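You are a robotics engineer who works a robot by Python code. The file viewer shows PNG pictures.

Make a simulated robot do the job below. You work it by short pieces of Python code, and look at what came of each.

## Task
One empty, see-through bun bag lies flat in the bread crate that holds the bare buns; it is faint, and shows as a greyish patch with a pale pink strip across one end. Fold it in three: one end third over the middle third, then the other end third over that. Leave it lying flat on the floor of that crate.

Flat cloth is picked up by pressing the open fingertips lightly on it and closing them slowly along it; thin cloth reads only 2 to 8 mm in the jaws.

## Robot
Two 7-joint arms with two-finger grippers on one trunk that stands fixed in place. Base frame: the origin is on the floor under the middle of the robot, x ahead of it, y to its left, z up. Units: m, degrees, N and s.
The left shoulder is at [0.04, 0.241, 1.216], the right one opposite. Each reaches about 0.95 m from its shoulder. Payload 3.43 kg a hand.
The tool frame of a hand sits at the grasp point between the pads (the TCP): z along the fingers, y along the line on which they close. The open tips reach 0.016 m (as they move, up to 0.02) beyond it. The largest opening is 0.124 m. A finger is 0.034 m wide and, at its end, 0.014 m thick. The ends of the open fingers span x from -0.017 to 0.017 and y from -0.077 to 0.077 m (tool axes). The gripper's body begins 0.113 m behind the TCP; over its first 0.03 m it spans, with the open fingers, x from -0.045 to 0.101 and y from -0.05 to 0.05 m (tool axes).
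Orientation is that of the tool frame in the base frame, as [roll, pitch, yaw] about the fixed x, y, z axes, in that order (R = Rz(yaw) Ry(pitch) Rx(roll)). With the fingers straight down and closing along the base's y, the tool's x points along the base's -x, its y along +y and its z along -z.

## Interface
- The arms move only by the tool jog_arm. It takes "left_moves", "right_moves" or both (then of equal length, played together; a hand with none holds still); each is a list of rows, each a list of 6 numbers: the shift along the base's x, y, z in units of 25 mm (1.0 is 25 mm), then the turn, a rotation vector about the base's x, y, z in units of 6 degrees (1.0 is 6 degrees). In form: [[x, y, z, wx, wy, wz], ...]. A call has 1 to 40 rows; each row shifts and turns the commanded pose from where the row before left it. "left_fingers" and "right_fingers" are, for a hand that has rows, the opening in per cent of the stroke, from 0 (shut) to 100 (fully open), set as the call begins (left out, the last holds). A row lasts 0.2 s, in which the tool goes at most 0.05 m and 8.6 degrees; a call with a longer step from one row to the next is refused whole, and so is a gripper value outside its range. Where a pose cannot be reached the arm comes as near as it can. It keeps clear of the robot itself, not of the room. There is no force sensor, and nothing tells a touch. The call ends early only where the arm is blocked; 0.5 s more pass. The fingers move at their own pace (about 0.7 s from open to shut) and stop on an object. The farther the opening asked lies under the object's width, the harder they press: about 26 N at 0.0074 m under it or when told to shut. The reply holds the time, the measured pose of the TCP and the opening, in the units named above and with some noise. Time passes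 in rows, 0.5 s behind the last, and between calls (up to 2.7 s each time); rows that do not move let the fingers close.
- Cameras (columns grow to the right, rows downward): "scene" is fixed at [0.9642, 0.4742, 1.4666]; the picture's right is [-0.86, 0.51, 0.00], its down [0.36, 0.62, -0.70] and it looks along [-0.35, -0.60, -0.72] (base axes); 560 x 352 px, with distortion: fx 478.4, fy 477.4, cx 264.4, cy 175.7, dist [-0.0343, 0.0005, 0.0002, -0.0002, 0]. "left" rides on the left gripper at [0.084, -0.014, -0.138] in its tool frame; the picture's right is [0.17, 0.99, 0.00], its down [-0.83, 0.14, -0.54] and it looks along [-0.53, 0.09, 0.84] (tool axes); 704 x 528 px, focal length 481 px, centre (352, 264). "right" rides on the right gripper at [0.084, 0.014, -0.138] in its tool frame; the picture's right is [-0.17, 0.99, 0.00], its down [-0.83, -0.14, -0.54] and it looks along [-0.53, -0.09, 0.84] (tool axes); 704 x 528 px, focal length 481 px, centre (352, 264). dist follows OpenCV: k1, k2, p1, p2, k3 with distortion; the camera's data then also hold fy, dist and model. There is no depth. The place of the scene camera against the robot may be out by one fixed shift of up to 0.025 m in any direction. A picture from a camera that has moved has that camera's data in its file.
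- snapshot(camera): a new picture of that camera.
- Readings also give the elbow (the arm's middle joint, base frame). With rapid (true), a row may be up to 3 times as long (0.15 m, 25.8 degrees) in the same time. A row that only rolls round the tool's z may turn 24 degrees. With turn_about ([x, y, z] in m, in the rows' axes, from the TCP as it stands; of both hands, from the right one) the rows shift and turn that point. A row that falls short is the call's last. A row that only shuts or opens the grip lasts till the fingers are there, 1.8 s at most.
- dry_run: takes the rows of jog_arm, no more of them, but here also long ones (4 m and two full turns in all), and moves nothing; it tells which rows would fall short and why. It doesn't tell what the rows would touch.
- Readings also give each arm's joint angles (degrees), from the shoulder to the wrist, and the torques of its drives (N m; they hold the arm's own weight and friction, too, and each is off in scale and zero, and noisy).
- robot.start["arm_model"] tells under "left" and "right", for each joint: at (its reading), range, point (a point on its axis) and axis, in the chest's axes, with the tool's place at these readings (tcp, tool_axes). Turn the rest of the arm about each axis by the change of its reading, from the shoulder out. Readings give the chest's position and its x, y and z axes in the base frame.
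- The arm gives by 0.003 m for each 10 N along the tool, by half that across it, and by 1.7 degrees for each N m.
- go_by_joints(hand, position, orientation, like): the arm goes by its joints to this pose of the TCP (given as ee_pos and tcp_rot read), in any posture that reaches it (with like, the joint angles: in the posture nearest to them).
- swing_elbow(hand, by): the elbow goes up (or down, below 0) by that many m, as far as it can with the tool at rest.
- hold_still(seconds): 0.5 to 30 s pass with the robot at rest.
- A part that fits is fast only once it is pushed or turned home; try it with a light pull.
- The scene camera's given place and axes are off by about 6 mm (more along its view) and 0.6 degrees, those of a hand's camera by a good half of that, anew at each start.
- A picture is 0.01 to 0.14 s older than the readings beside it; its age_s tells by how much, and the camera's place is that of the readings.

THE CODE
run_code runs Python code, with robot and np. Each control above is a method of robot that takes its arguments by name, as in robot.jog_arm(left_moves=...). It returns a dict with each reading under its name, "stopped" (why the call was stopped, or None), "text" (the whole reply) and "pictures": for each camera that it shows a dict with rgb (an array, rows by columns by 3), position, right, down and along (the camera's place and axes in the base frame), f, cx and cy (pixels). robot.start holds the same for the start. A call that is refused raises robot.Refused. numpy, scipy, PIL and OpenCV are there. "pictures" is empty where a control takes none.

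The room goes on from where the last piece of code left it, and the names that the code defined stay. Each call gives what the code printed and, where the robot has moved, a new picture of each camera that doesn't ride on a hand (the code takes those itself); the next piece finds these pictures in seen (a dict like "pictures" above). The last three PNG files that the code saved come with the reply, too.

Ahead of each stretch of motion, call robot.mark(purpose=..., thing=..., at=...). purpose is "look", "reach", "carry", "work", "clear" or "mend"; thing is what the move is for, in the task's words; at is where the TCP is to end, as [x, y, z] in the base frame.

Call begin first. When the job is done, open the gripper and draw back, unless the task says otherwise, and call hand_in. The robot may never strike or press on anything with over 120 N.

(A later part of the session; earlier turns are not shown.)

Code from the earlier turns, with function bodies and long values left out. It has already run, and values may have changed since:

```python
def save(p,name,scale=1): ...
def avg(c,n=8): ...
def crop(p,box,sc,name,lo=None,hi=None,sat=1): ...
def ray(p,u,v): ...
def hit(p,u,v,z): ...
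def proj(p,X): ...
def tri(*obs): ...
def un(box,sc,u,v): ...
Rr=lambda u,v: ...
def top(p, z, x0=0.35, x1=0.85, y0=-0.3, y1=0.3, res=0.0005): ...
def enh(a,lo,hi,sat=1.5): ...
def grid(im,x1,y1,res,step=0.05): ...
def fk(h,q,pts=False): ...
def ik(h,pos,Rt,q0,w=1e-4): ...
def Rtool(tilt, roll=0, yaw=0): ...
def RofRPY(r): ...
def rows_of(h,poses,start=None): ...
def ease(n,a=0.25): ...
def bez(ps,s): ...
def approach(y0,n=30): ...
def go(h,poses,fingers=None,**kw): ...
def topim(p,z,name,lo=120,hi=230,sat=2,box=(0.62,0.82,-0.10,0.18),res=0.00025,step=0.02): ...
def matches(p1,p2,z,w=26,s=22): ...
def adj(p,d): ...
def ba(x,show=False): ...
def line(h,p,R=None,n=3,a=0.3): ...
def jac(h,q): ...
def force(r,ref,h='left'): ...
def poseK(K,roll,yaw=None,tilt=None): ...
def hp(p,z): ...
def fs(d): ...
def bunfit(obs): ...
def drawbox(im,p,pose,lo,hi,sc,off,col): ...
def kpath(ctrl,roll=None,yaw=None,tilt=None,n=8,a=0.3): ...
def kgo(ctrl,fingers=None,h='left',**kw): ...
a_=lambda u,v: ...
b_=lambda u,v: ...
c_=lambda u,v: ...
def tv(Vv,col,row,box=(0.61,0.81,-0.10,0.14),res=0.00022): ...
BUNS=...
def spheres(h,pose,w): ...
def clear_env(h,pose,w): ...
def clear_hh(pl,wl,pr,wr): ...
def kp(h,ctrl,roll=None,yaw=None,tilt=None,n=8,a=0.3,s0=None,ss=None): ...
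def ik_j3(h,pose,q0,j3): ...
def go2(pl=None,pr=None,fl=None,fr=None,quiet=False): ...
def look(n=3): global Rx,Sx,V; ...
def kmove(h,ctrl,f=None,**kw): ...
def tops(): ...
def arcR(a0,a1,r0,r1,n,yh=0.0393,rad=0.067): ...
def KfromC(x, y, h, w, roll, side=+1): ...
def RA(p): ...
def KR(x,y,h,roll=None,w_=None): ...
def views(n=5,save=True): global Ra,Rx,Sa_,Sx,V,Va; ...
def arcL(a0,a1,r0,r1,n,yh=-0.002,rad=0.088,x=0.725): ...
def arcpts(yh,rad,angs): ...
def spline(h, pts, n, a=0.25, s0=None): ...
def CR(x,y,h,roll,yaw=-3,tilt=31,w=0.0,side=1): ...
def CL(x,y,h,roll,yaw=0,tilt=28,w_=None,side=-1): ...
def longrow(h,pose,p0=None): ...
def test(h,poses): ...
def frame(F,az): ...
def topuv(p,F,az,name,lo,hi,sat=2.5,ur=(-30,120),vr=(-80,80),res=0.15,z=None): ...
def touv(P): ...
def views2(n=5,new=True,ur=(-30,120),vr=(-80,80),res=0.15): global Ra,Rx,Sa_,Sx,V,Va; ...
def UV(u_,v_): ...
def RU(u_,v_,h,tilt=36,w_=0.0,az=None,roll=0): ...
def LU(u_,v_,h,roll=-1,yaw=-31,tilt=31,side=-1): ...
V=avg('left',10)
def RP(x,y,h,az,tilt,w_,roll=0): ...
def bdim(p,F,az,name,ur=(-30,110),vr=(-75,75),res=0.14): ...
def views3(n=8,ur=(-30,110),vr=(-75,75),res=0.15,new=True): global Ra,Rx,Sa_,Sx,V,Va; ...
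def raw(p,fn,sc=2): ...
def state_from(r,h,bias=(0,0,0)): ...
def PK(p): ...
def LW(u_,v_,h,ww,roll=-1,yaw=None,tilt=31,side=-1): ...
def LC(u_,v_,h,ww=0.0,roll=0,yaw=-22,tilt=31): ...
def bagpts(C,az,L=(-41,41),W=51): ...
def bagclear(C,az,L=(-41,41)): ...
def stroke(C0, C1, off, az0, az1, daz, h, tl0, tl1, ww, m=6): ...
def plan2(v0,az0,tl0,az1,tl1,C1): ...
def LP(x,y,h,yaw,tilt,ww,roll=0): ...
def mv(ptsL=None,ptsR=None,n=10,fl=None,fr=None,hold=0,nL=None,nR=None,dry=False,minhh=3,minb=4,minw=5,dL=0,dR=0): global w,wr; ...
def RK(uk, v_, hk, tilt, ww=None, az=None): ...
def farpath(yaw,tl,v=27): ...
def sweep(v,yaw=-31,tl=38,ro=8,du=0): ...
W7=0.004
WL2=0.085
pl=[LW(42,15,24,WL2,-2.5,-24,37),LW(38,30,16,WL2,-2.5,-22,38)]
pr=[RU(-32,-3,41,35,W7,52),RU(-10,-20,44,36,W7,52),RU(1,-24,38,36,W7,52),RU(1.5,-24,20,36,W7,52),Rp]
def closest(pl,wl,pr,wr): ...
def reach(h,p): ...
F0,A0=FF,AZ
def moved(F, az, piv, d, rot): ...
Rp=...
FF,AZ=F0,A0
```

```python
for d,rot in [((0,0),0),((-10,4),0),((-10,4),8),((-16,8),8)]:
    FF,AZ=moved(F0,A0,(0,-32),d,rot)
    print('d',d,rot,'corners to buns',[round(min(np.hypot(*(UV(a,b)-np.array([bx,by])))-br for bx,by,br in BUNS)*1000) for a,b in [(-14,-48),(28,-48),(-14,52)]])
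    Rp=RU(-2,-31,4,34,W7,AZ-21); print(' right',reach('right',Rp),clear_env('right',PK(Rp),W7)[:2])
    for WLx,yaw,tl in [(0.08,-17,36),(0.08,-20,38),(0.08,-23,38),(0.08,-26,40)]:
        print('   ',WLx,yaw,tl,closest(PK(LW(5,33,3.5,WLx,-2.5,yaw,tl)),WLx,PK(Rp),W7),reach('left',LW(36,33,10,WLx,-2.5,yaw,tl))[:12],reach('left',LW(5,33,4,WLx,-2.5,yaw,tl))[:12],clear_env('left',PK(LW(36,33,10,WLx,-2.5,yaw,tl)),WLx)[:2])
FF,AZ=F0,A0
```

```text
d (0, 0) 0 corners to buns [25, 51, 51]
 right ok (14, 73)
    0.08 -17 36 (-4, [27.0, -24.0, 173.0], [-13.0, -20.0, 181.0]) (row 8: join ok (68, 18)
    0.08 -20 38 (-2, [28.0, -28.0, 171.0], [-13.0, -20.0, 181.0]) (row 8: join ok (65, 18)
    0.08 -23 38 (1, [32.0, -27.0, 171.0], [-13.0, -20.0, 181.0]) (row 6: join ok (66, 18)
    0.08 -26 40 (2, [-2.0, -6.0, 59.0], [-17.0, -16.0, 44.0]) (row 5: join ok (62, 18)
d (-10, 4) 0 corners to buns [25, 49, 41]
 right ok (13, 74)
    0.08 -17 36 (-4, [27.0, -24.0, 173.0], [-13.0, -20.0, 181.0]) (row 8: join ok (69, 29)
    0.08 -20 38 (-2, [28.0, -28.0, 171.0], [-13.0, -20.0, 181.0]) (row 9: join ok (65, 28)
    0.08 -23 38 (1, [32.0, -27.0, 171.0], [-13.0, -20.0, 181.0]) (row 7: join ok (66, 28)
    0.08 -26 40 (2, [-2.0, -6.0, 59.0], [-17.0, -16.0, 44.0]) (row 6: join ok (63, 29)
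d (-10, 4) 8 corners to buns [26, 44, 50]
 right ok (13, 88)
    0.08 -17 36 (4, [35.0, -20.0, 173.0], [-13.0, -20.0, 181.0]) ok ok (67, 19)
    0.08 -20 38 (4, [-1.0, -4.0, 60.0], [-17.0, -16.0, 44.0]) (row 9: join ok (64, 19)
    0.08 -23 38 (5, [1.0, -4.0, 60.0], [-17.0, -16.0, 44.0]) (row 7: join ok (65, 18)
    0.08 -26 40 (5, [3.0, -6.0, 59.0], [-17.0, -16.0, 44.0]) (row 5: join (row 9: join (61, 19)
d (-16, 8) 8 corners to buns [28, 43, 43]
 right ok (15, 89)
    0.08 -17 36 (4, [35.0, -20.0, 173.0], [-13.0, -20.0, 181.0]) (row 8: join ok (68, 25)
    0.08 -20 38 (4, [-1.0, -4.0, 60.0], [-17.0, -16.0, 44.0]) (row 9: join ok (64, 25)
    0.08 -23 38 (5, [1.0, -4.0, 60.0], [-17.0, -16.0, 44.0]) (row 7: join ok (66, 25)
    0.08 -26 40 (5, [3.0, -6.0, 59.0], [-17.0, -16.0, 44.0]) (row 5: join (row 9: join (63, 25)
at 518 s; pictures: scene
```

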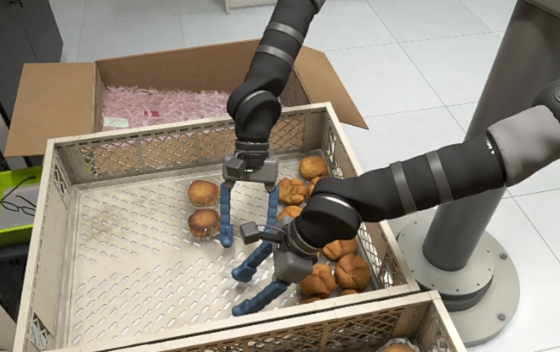

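```python
FF,AZ=F0,A0
FF=tuple(UV(8,4))
RZ=36
pr=[RU(-42,-6,40,35,W7,48),RU(-22,-24,45,35,W7,40),RU(-8,-29,39,34,W7,RZ),RU(-6.5,-29,28,34,W7,RZ),RU(-2,-29,16,34,W7,RZ),RU(0,-29,4,34,W7,RZ)]
robot.mark(purpose='work',thing='bun bag: press second end third flat, near half',at=list(PK(pr[-1])[0]))
r=mv(ptsR=pr,n=17,fr=W7*1000/1.24,hold=1)
views2(6,ur=(-45,45),vr=(-70,70),res=0.11)
```

```text
clear bunL,wallL,bunR,wallR [65 22 22 87] hh 4 step 8 2.3 | every row is in reach | OK
t 521.5 stopped None
  left K [0.7769 0.0945 0.701 ] err [-1.6  2.2  1.9] rot [ 0.1  0.1 -0. ] open 0.0558 q [65, 9, -95, 35, 85, -35, -165] F [-6.3  0.5  3.2]
  right K [0.7247 0.0492 0.6734] err [ 1.4 -0.9  1.4] rot [0.  0.1 1. ] open 0.0038 q [68, -6, -119, 28, -83, 28, -8] F [-5.3 -1.1  6.2]
cams uvh L [ 72.1 -19.3 209.1] R [-10.3 -17.  180.6] S [ 487.3 -102.8  785. ]
at 522 s; pictures: scene, t1.png, t2.png, t3.png
```

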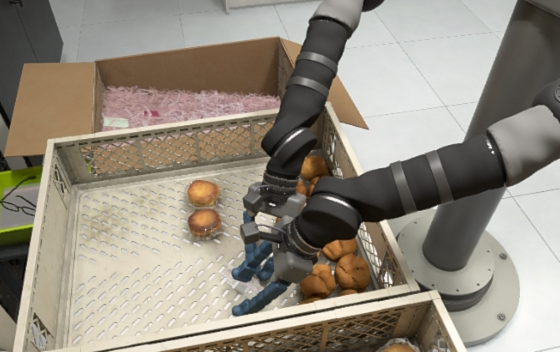

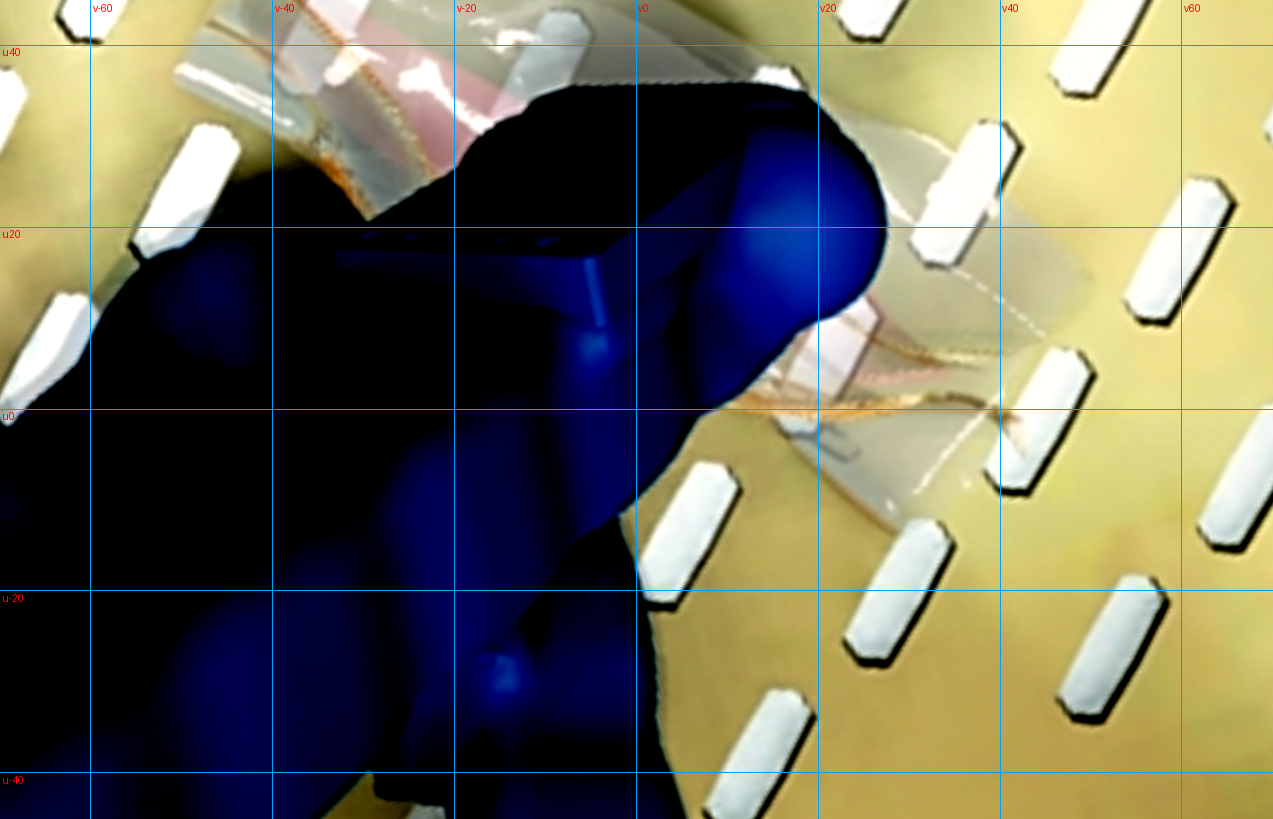

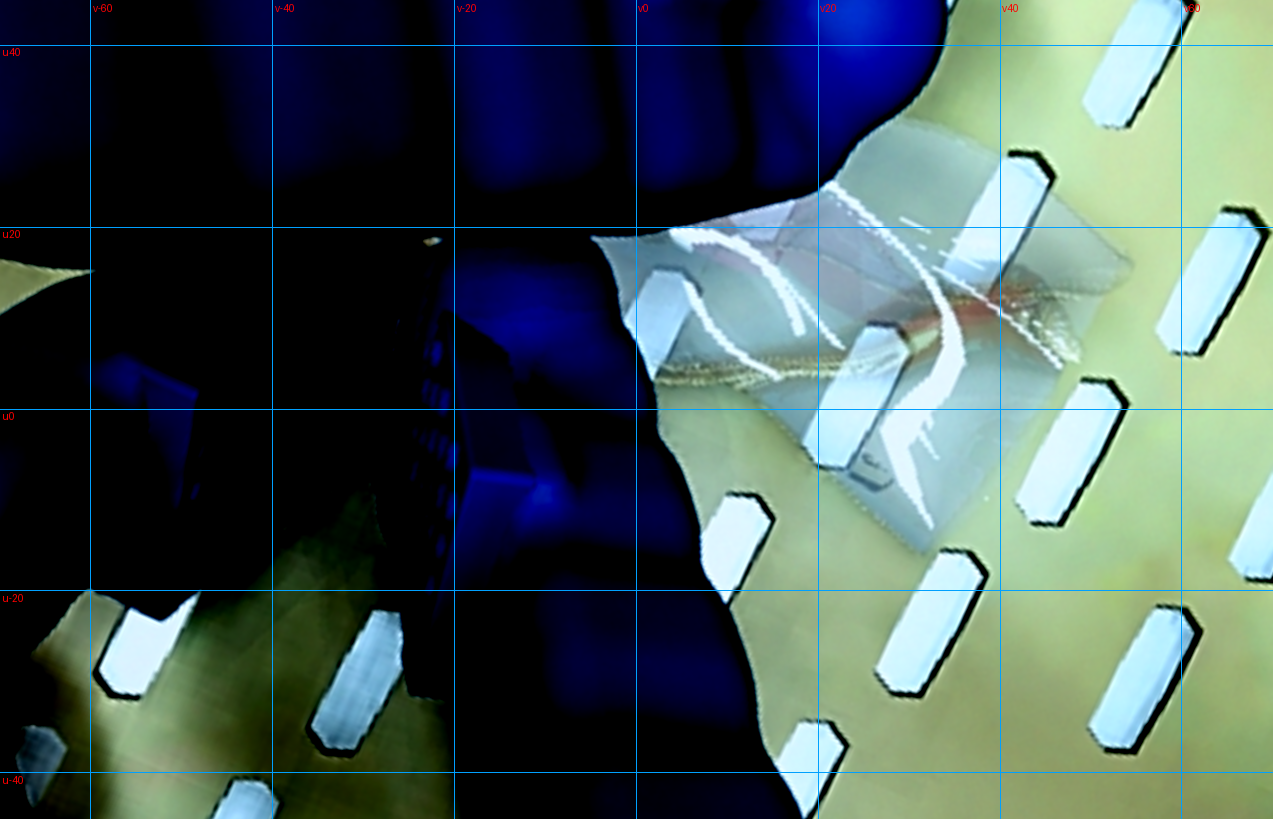

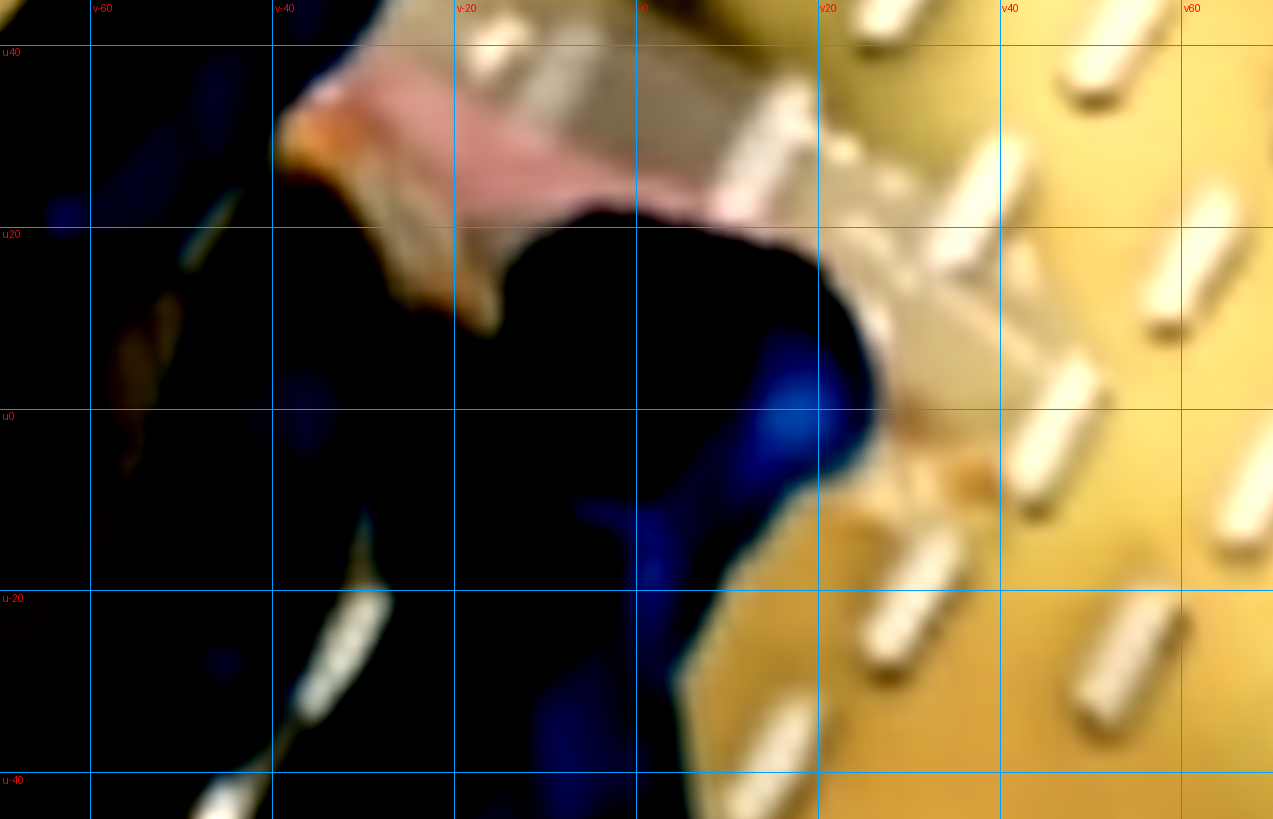

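```python
views2(new=False,ur=(-35,85),vr=(-75,75),res=0.13)
raw(V,'t2.png',2)
```

```text
cams uvh L [ 72.1 -19.3 209.1] R [-10.3 -17.  180.6] S [ 487.3 -102.8  785. ]
at 522 s; pictures: t1.png, t3.png, t2.png
```

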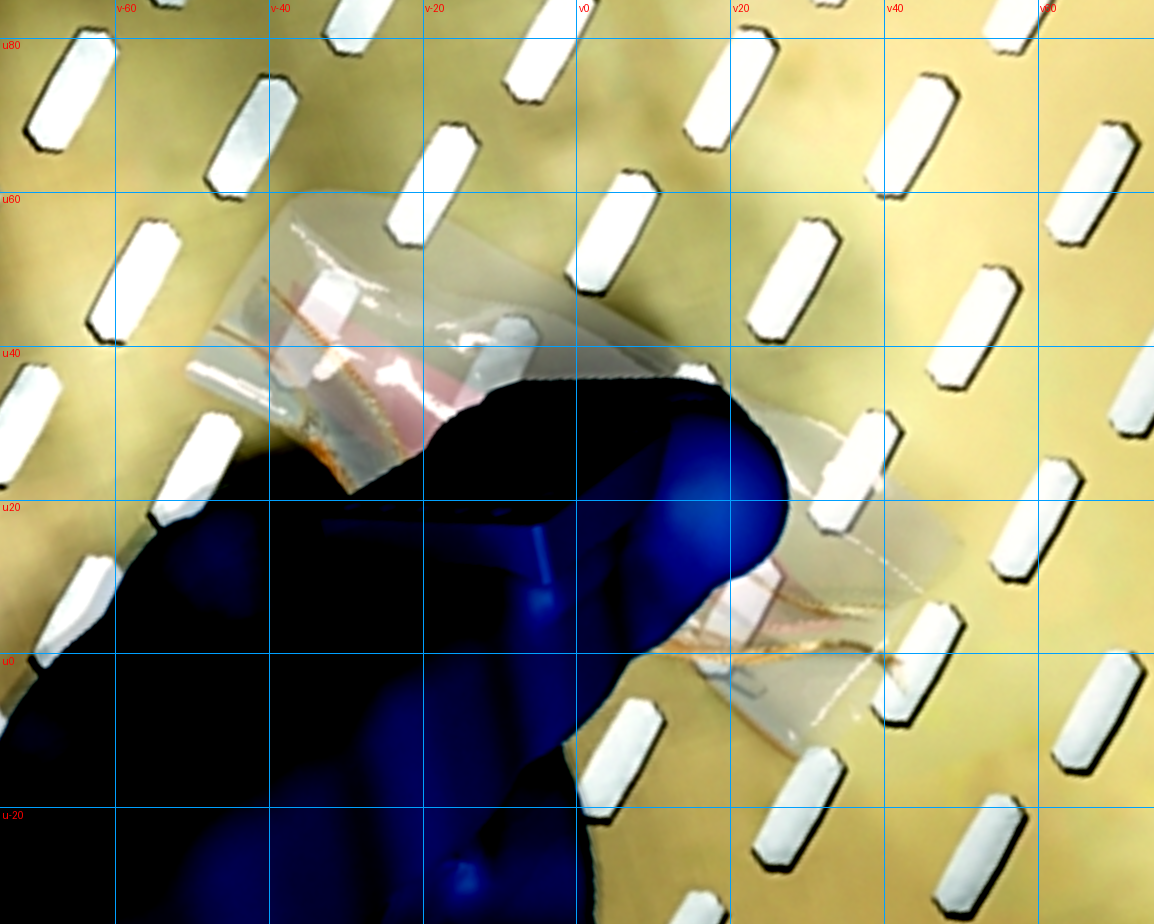

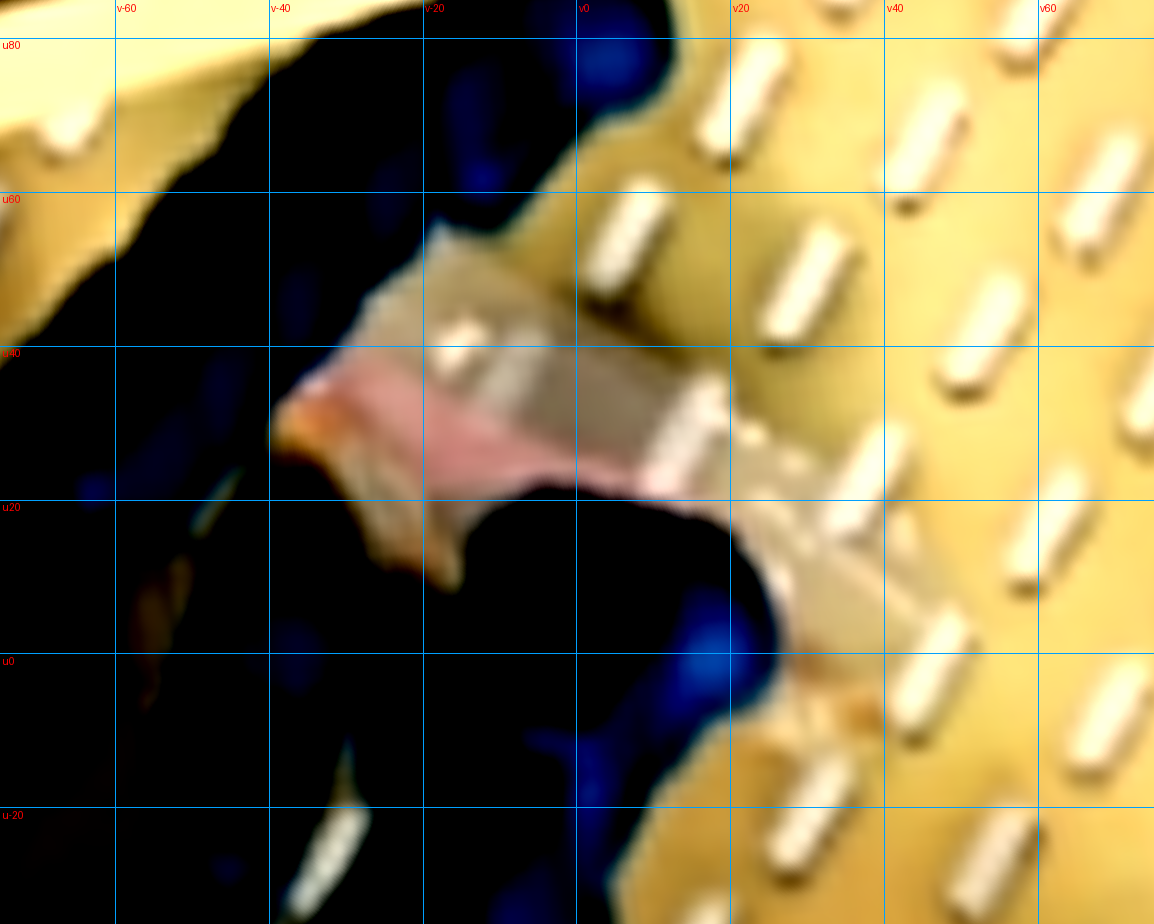

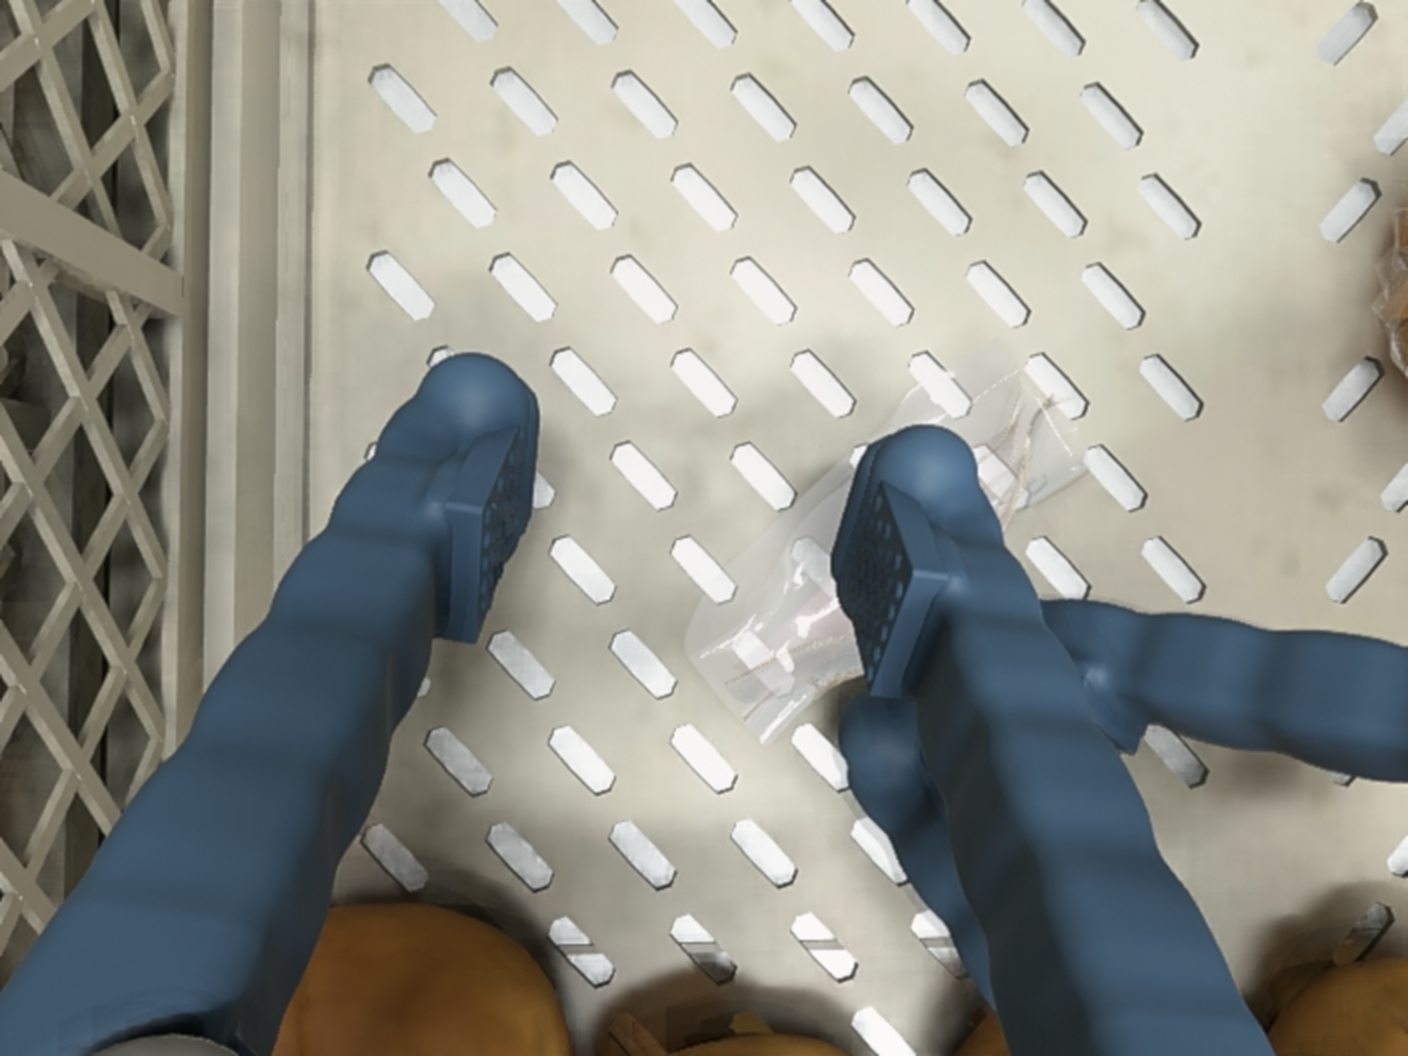

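```python
WL=0.028
pr=[RU(-8,-28,14,34,W7,RZ),RU(-30,-18,32,34,W7,42),RU(-52,-8,42,34,W7,46)]
pl=[LW(40,-3,32,0.056,-2.5,-27,34)]
robot.mark(purpose='mend',thing='bun bag: turn the packet back',at=list(PK(LW(24,-25,7.5,WL,-2.5,-24,33))[0]))
pl=[LW(52,-3,31,WL,-2.5,-27,34),LW(64,-5,20,WL,-2.5,-27,33),LW(63,-7,7.8,WL,-2.5,-27,33),LW(43,-19,7.8,WL,-2.5,-26,33),LW(24,-25,7.8,WL,-2.5,-24,33)]
r=mv(ptsL=pl,ptsR=pr,nL=22,nR=8,fl=WL*1000/1.24,hold=1)
views2(6,ur=(-50,60),vr=(-75,75),res=0.13)
```

```text
clear bunL,wallL,bunR,wallR [41  5 23 88] hh 11 step 11 2.8 | left hand would fall short: row 6, 7, 9 (row 6: joint 7 at its end (1 is at the shoulder); short by 0.006 m and 0.0 degrees; another posture of the arm reaches the last pose) | NOT MOVED
cams uvh L [ 72.1 -19.3 209.1] R [-10.3 -17.  180.6] S [ 487.3 -102.8  785. ]
at 522 s; pictures: scene, t1.png, t2.png, t3.png
```

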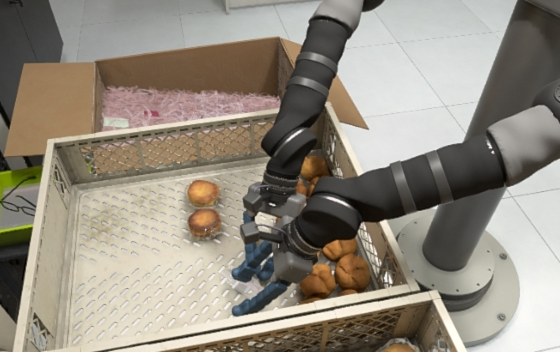

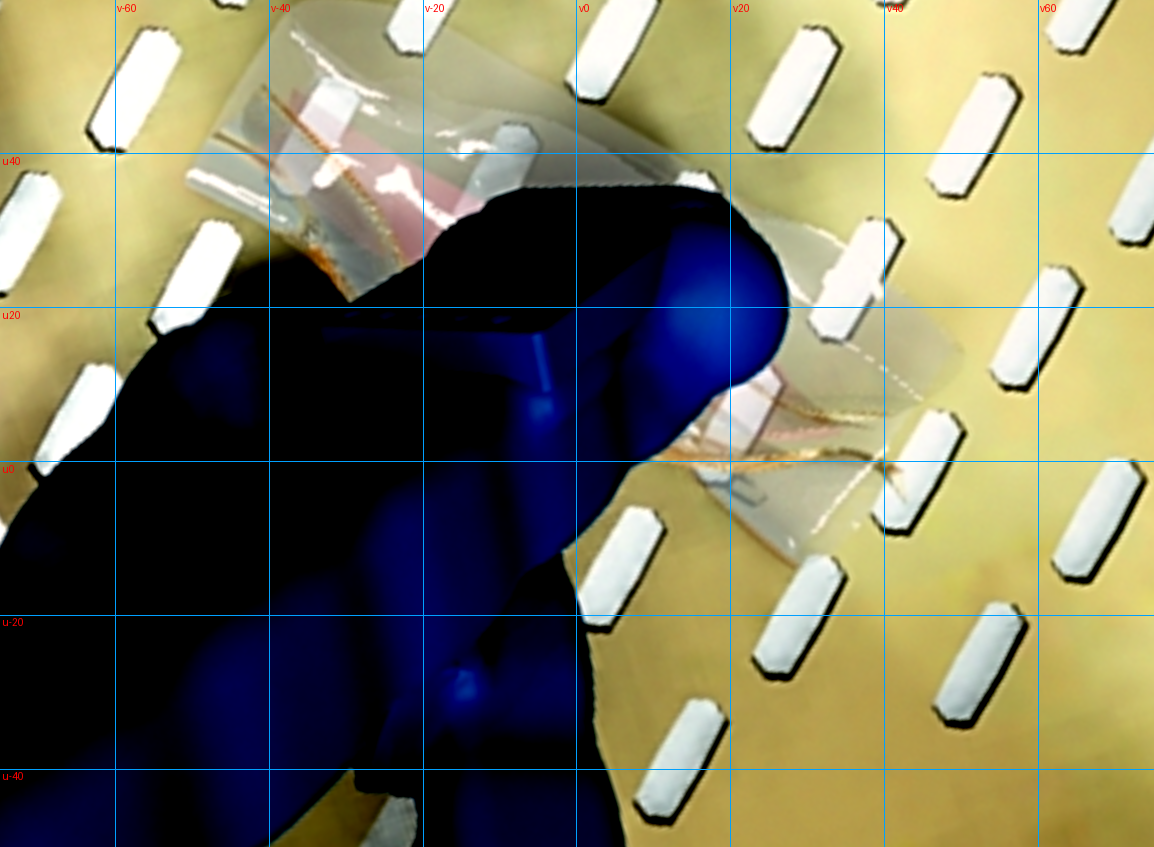

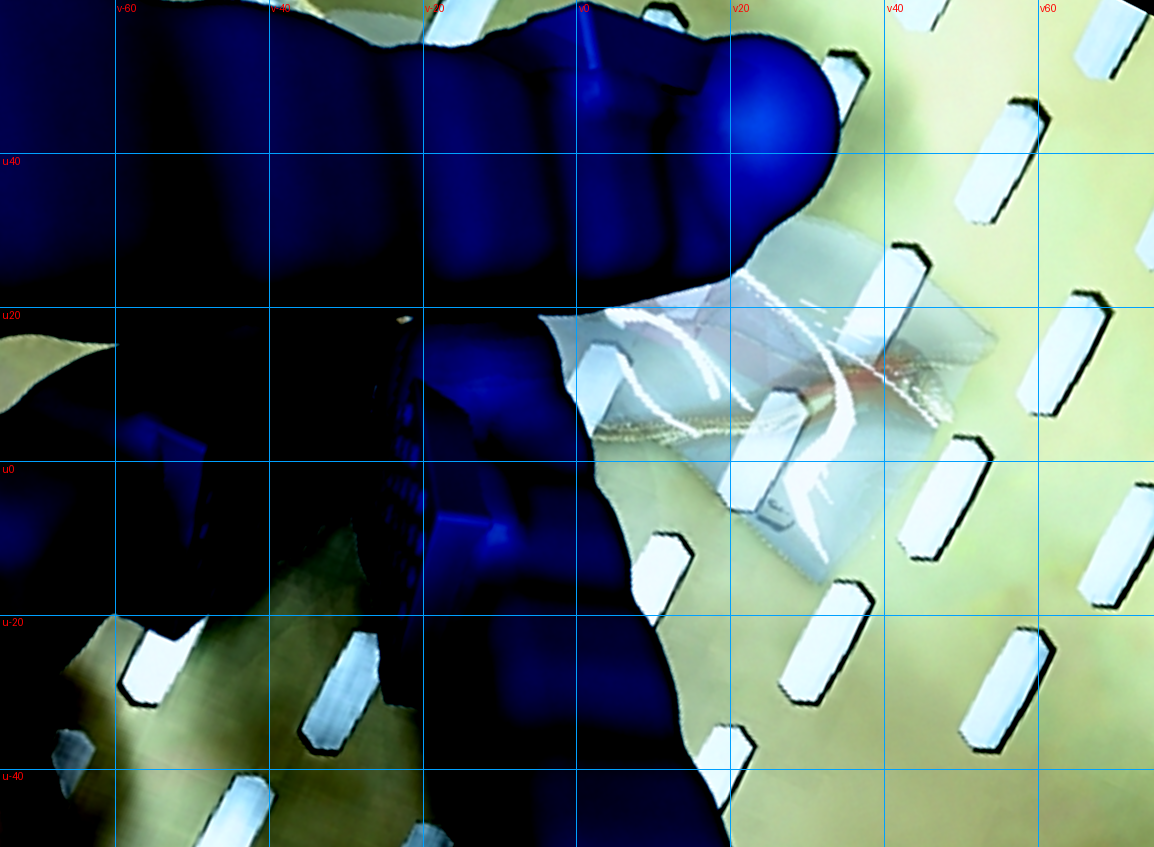

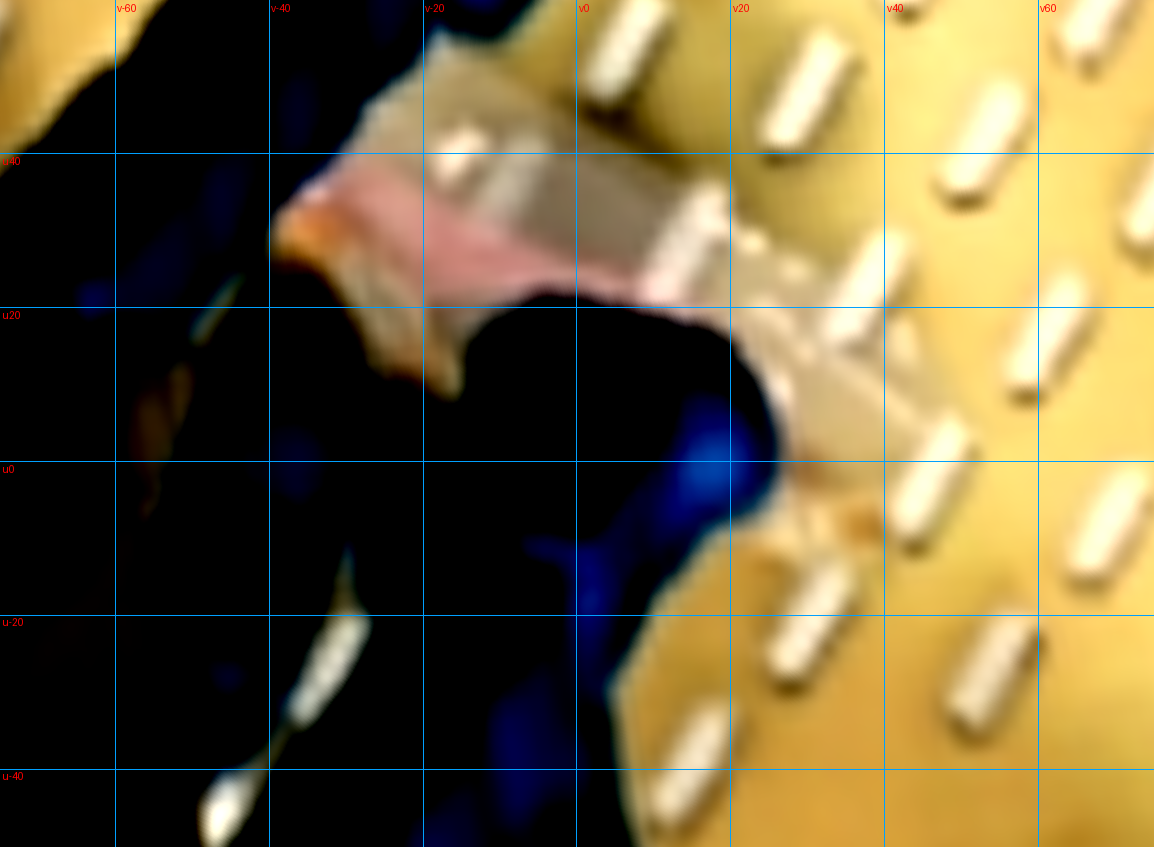

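```python
WL=0.016
pl=[LW(54,-4,31,WL,-2.5,-24,35),LW(66,-8,20,WL,-2.5,-20,36),LW(65,-10,7.8,WL,-2.5,-20,36),LW(44,-20,7.8,WL,-2.5,-22,34),LW(25,-25,7.8,WL,-2.5,-22,33)]
robot.mark(purpose='mend',thing='bun bag: turn the packet back',at=list(PK(pl[-1])[0]))
r=mv(ptsL=pl,ptsR=pr,nL=22,nR=8,fl=WL*1000/1.24,hold=1)
if r is not None: views2(6,ur=(-50,60),vr=(-75,75),res=0.13)
```

```text
clear bunL,wallL,bunR,wallR [43 18 23 88] hh 11 step 11 2.8 | every row is in reach | OK
t 526.8 stopped None
  left K [0.7465 0.085  0.6796] err [-0.6  2.8  2.2] rot [0.3 0.4 0.2] open 0.0156 q [66, 10, -102, 44, 74, -37, -141] F [-8.8  1.3  6.8]
  right K [ 0.7081 -0.0032  0.7115] err [-0.7  0.9  1.5] rot [-0.1 -0.1  0.8] open 0.0038 q [75, 9, -119, 51, -83, 27, -15] F [-3.4  2.1 -0.1]
cams uvh L [ 46.7 -32.2 187.2] R [-59.1   3.1 220.1] S [ 487.3 -102.8  785. ]
at 527 s; pictures: scene, t1.png, t2.png, t3.png
```

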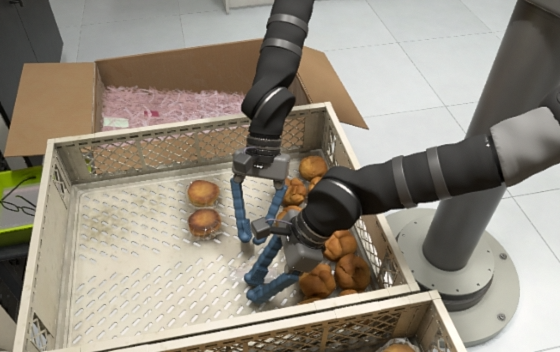

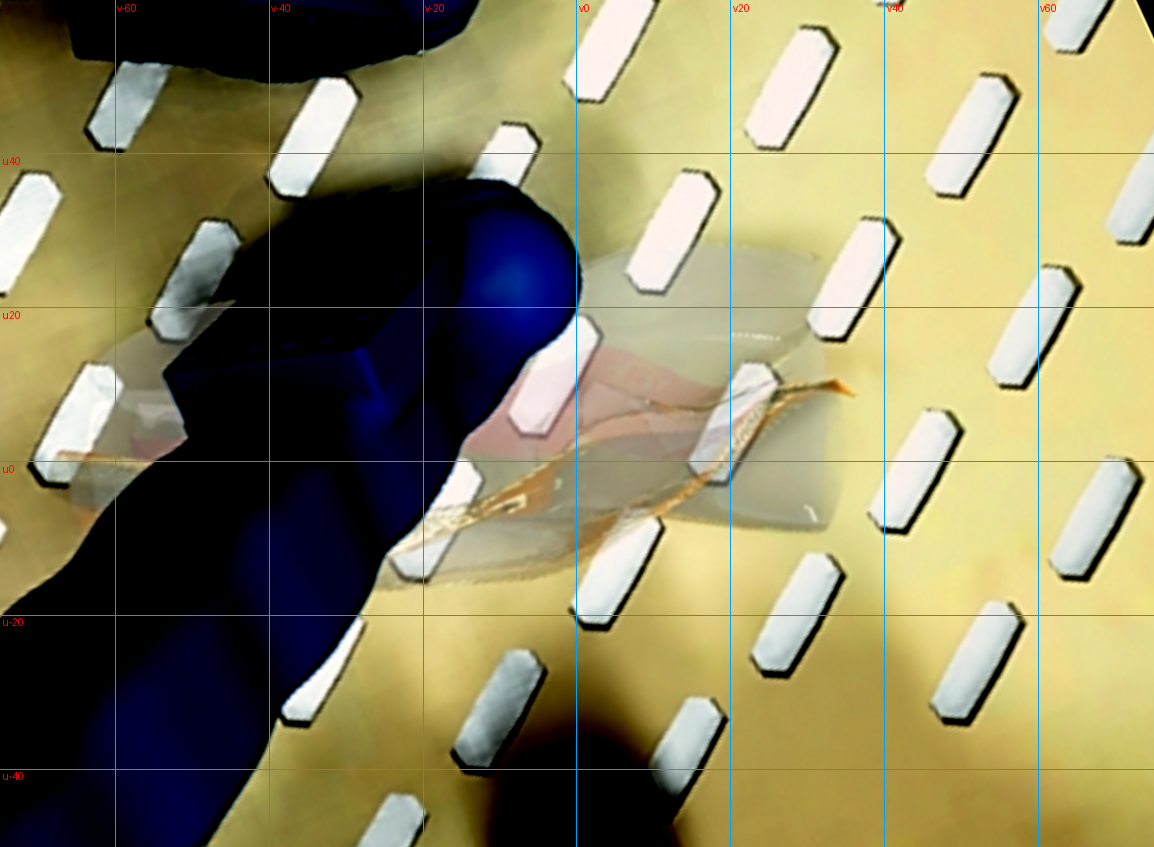

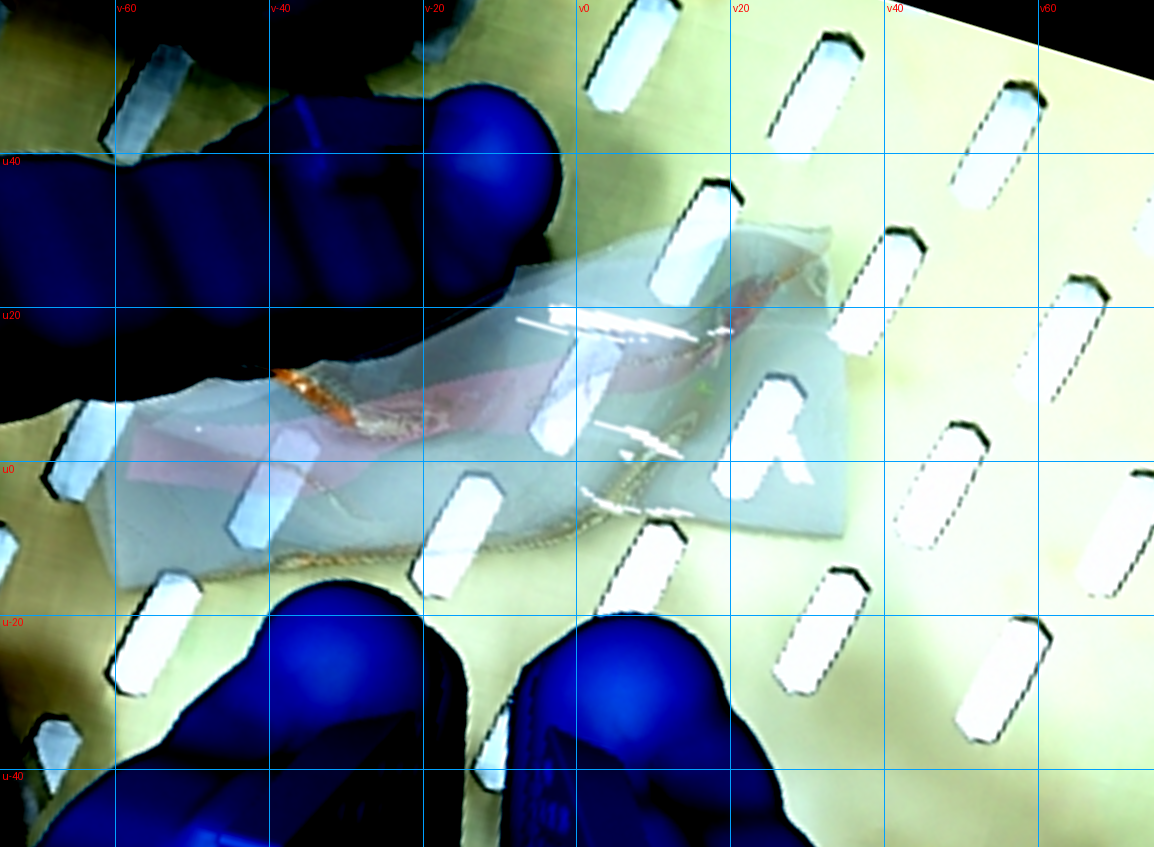

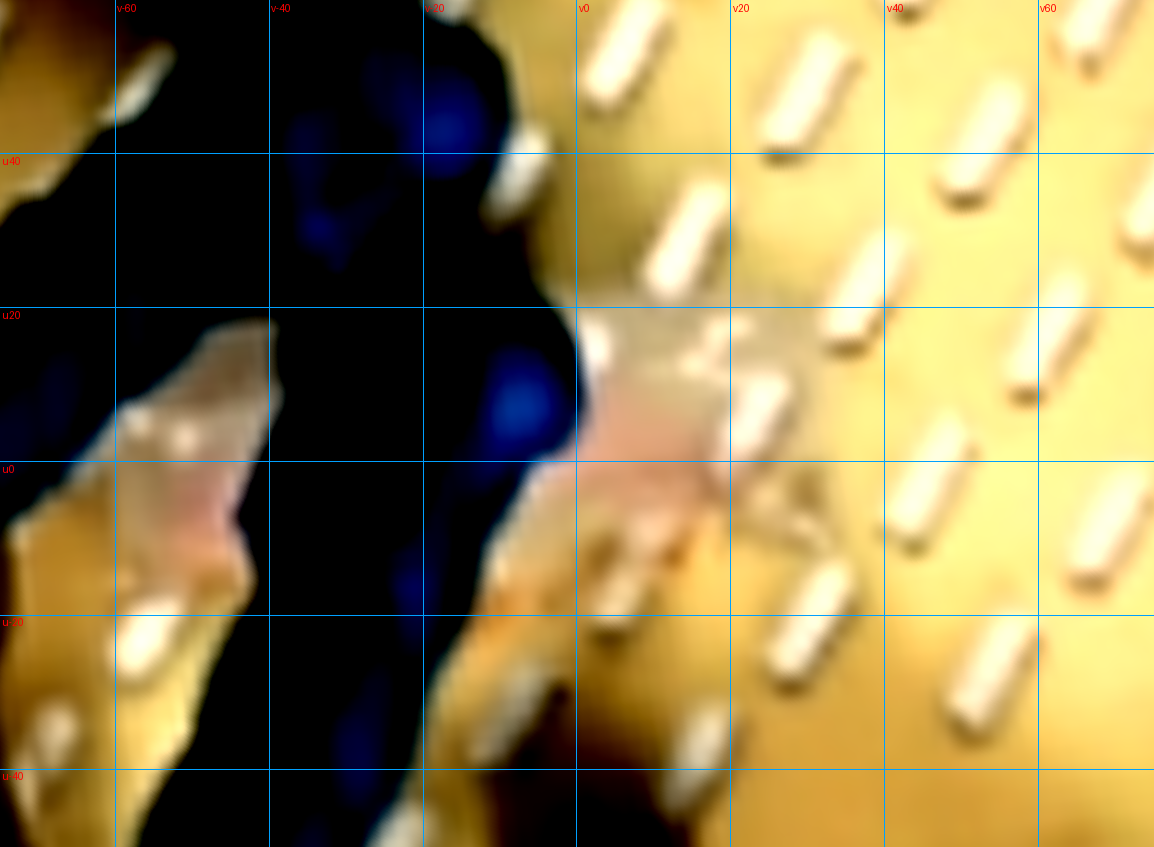

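```python
FF=tuple(UV(6,-14)); AZ=60; print(np.round(FF,4))
views2(new=False,ur=(-40,45),vr=(-70,70),res=0.11)
for raz in (42,34):
  for rv in (-28,-32):
    Rp=RU(-10,rv,4,34,W7,raz); print('right',raz,rv,reach('right',Rp),clear_env('right',PK(Rp),W7)[:2])
    for WLx in (0.07,0.085):
      print('   W',WLx,'hold',[closest(PK(LW(13,lv,3.5,WLx,-2.5,-26,35)),WLx,PK(Rp),W7)[0] for lv in (8,14,20)],
          'sweep',[closest(PK(LW(lu,32,3.5,WLx,-2.5,-21,37)),WLx,PK(Rp),W7)[0] for lu in (5,-2,-8)])
for p in [LW(13,14,4,0.07,-2.5,-26,35),LW(30,32,12,0.07,-2.5,-21,37),LW(30,32,12,0.07,-2.5,-24,39),LW(-3,32,4,0.07,-2.5,-25,38)]:
    print(reach('left',p)[:30],clear_env('left',PK(p),0.07)[:2])
```

```text
[0.7388 0.0459]
cams uvh L [ 42.7 -13.1 187.2] R [-66.7   9.1 220.1] S [488.5 -29.5 785. ]
right 42 -28 ok (11, 86)
   W 0.07 hold [-1, 3, 7] sweep [6, 2, -4]
   W 0.085 hold [0, 4, 8] sweep [8, 3, -1]
right 42 -32 ok (8, 83)
   W 0.07 hold [2, 6, 9] sweep [8, 2, -4]
   W 0.085 hold [2, 6, 10] sweep [10, 6, 2]
right 34 -28 ok (12, 72)
   W 0.07 hold [-1, 3, 8] sweep [8, 3, -3]
   W 0.085 hold [0, 4, 8] sweep [9, 6, 2]
right 34 -32 ok (9, 69)
   W 0.07 hold [2, 6, 10] sweep [10, 3, -3]
   W 0.085 hold [2, 6, 11] sweep [12, 8, 4]
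ok (52, 26)
ok (63, 12)
(row 10: joint 7 at its end (1 (59, 12)
ok (53, 45)
at 527 s; pictures: scene, t1.png, t2.png, t3.png
```

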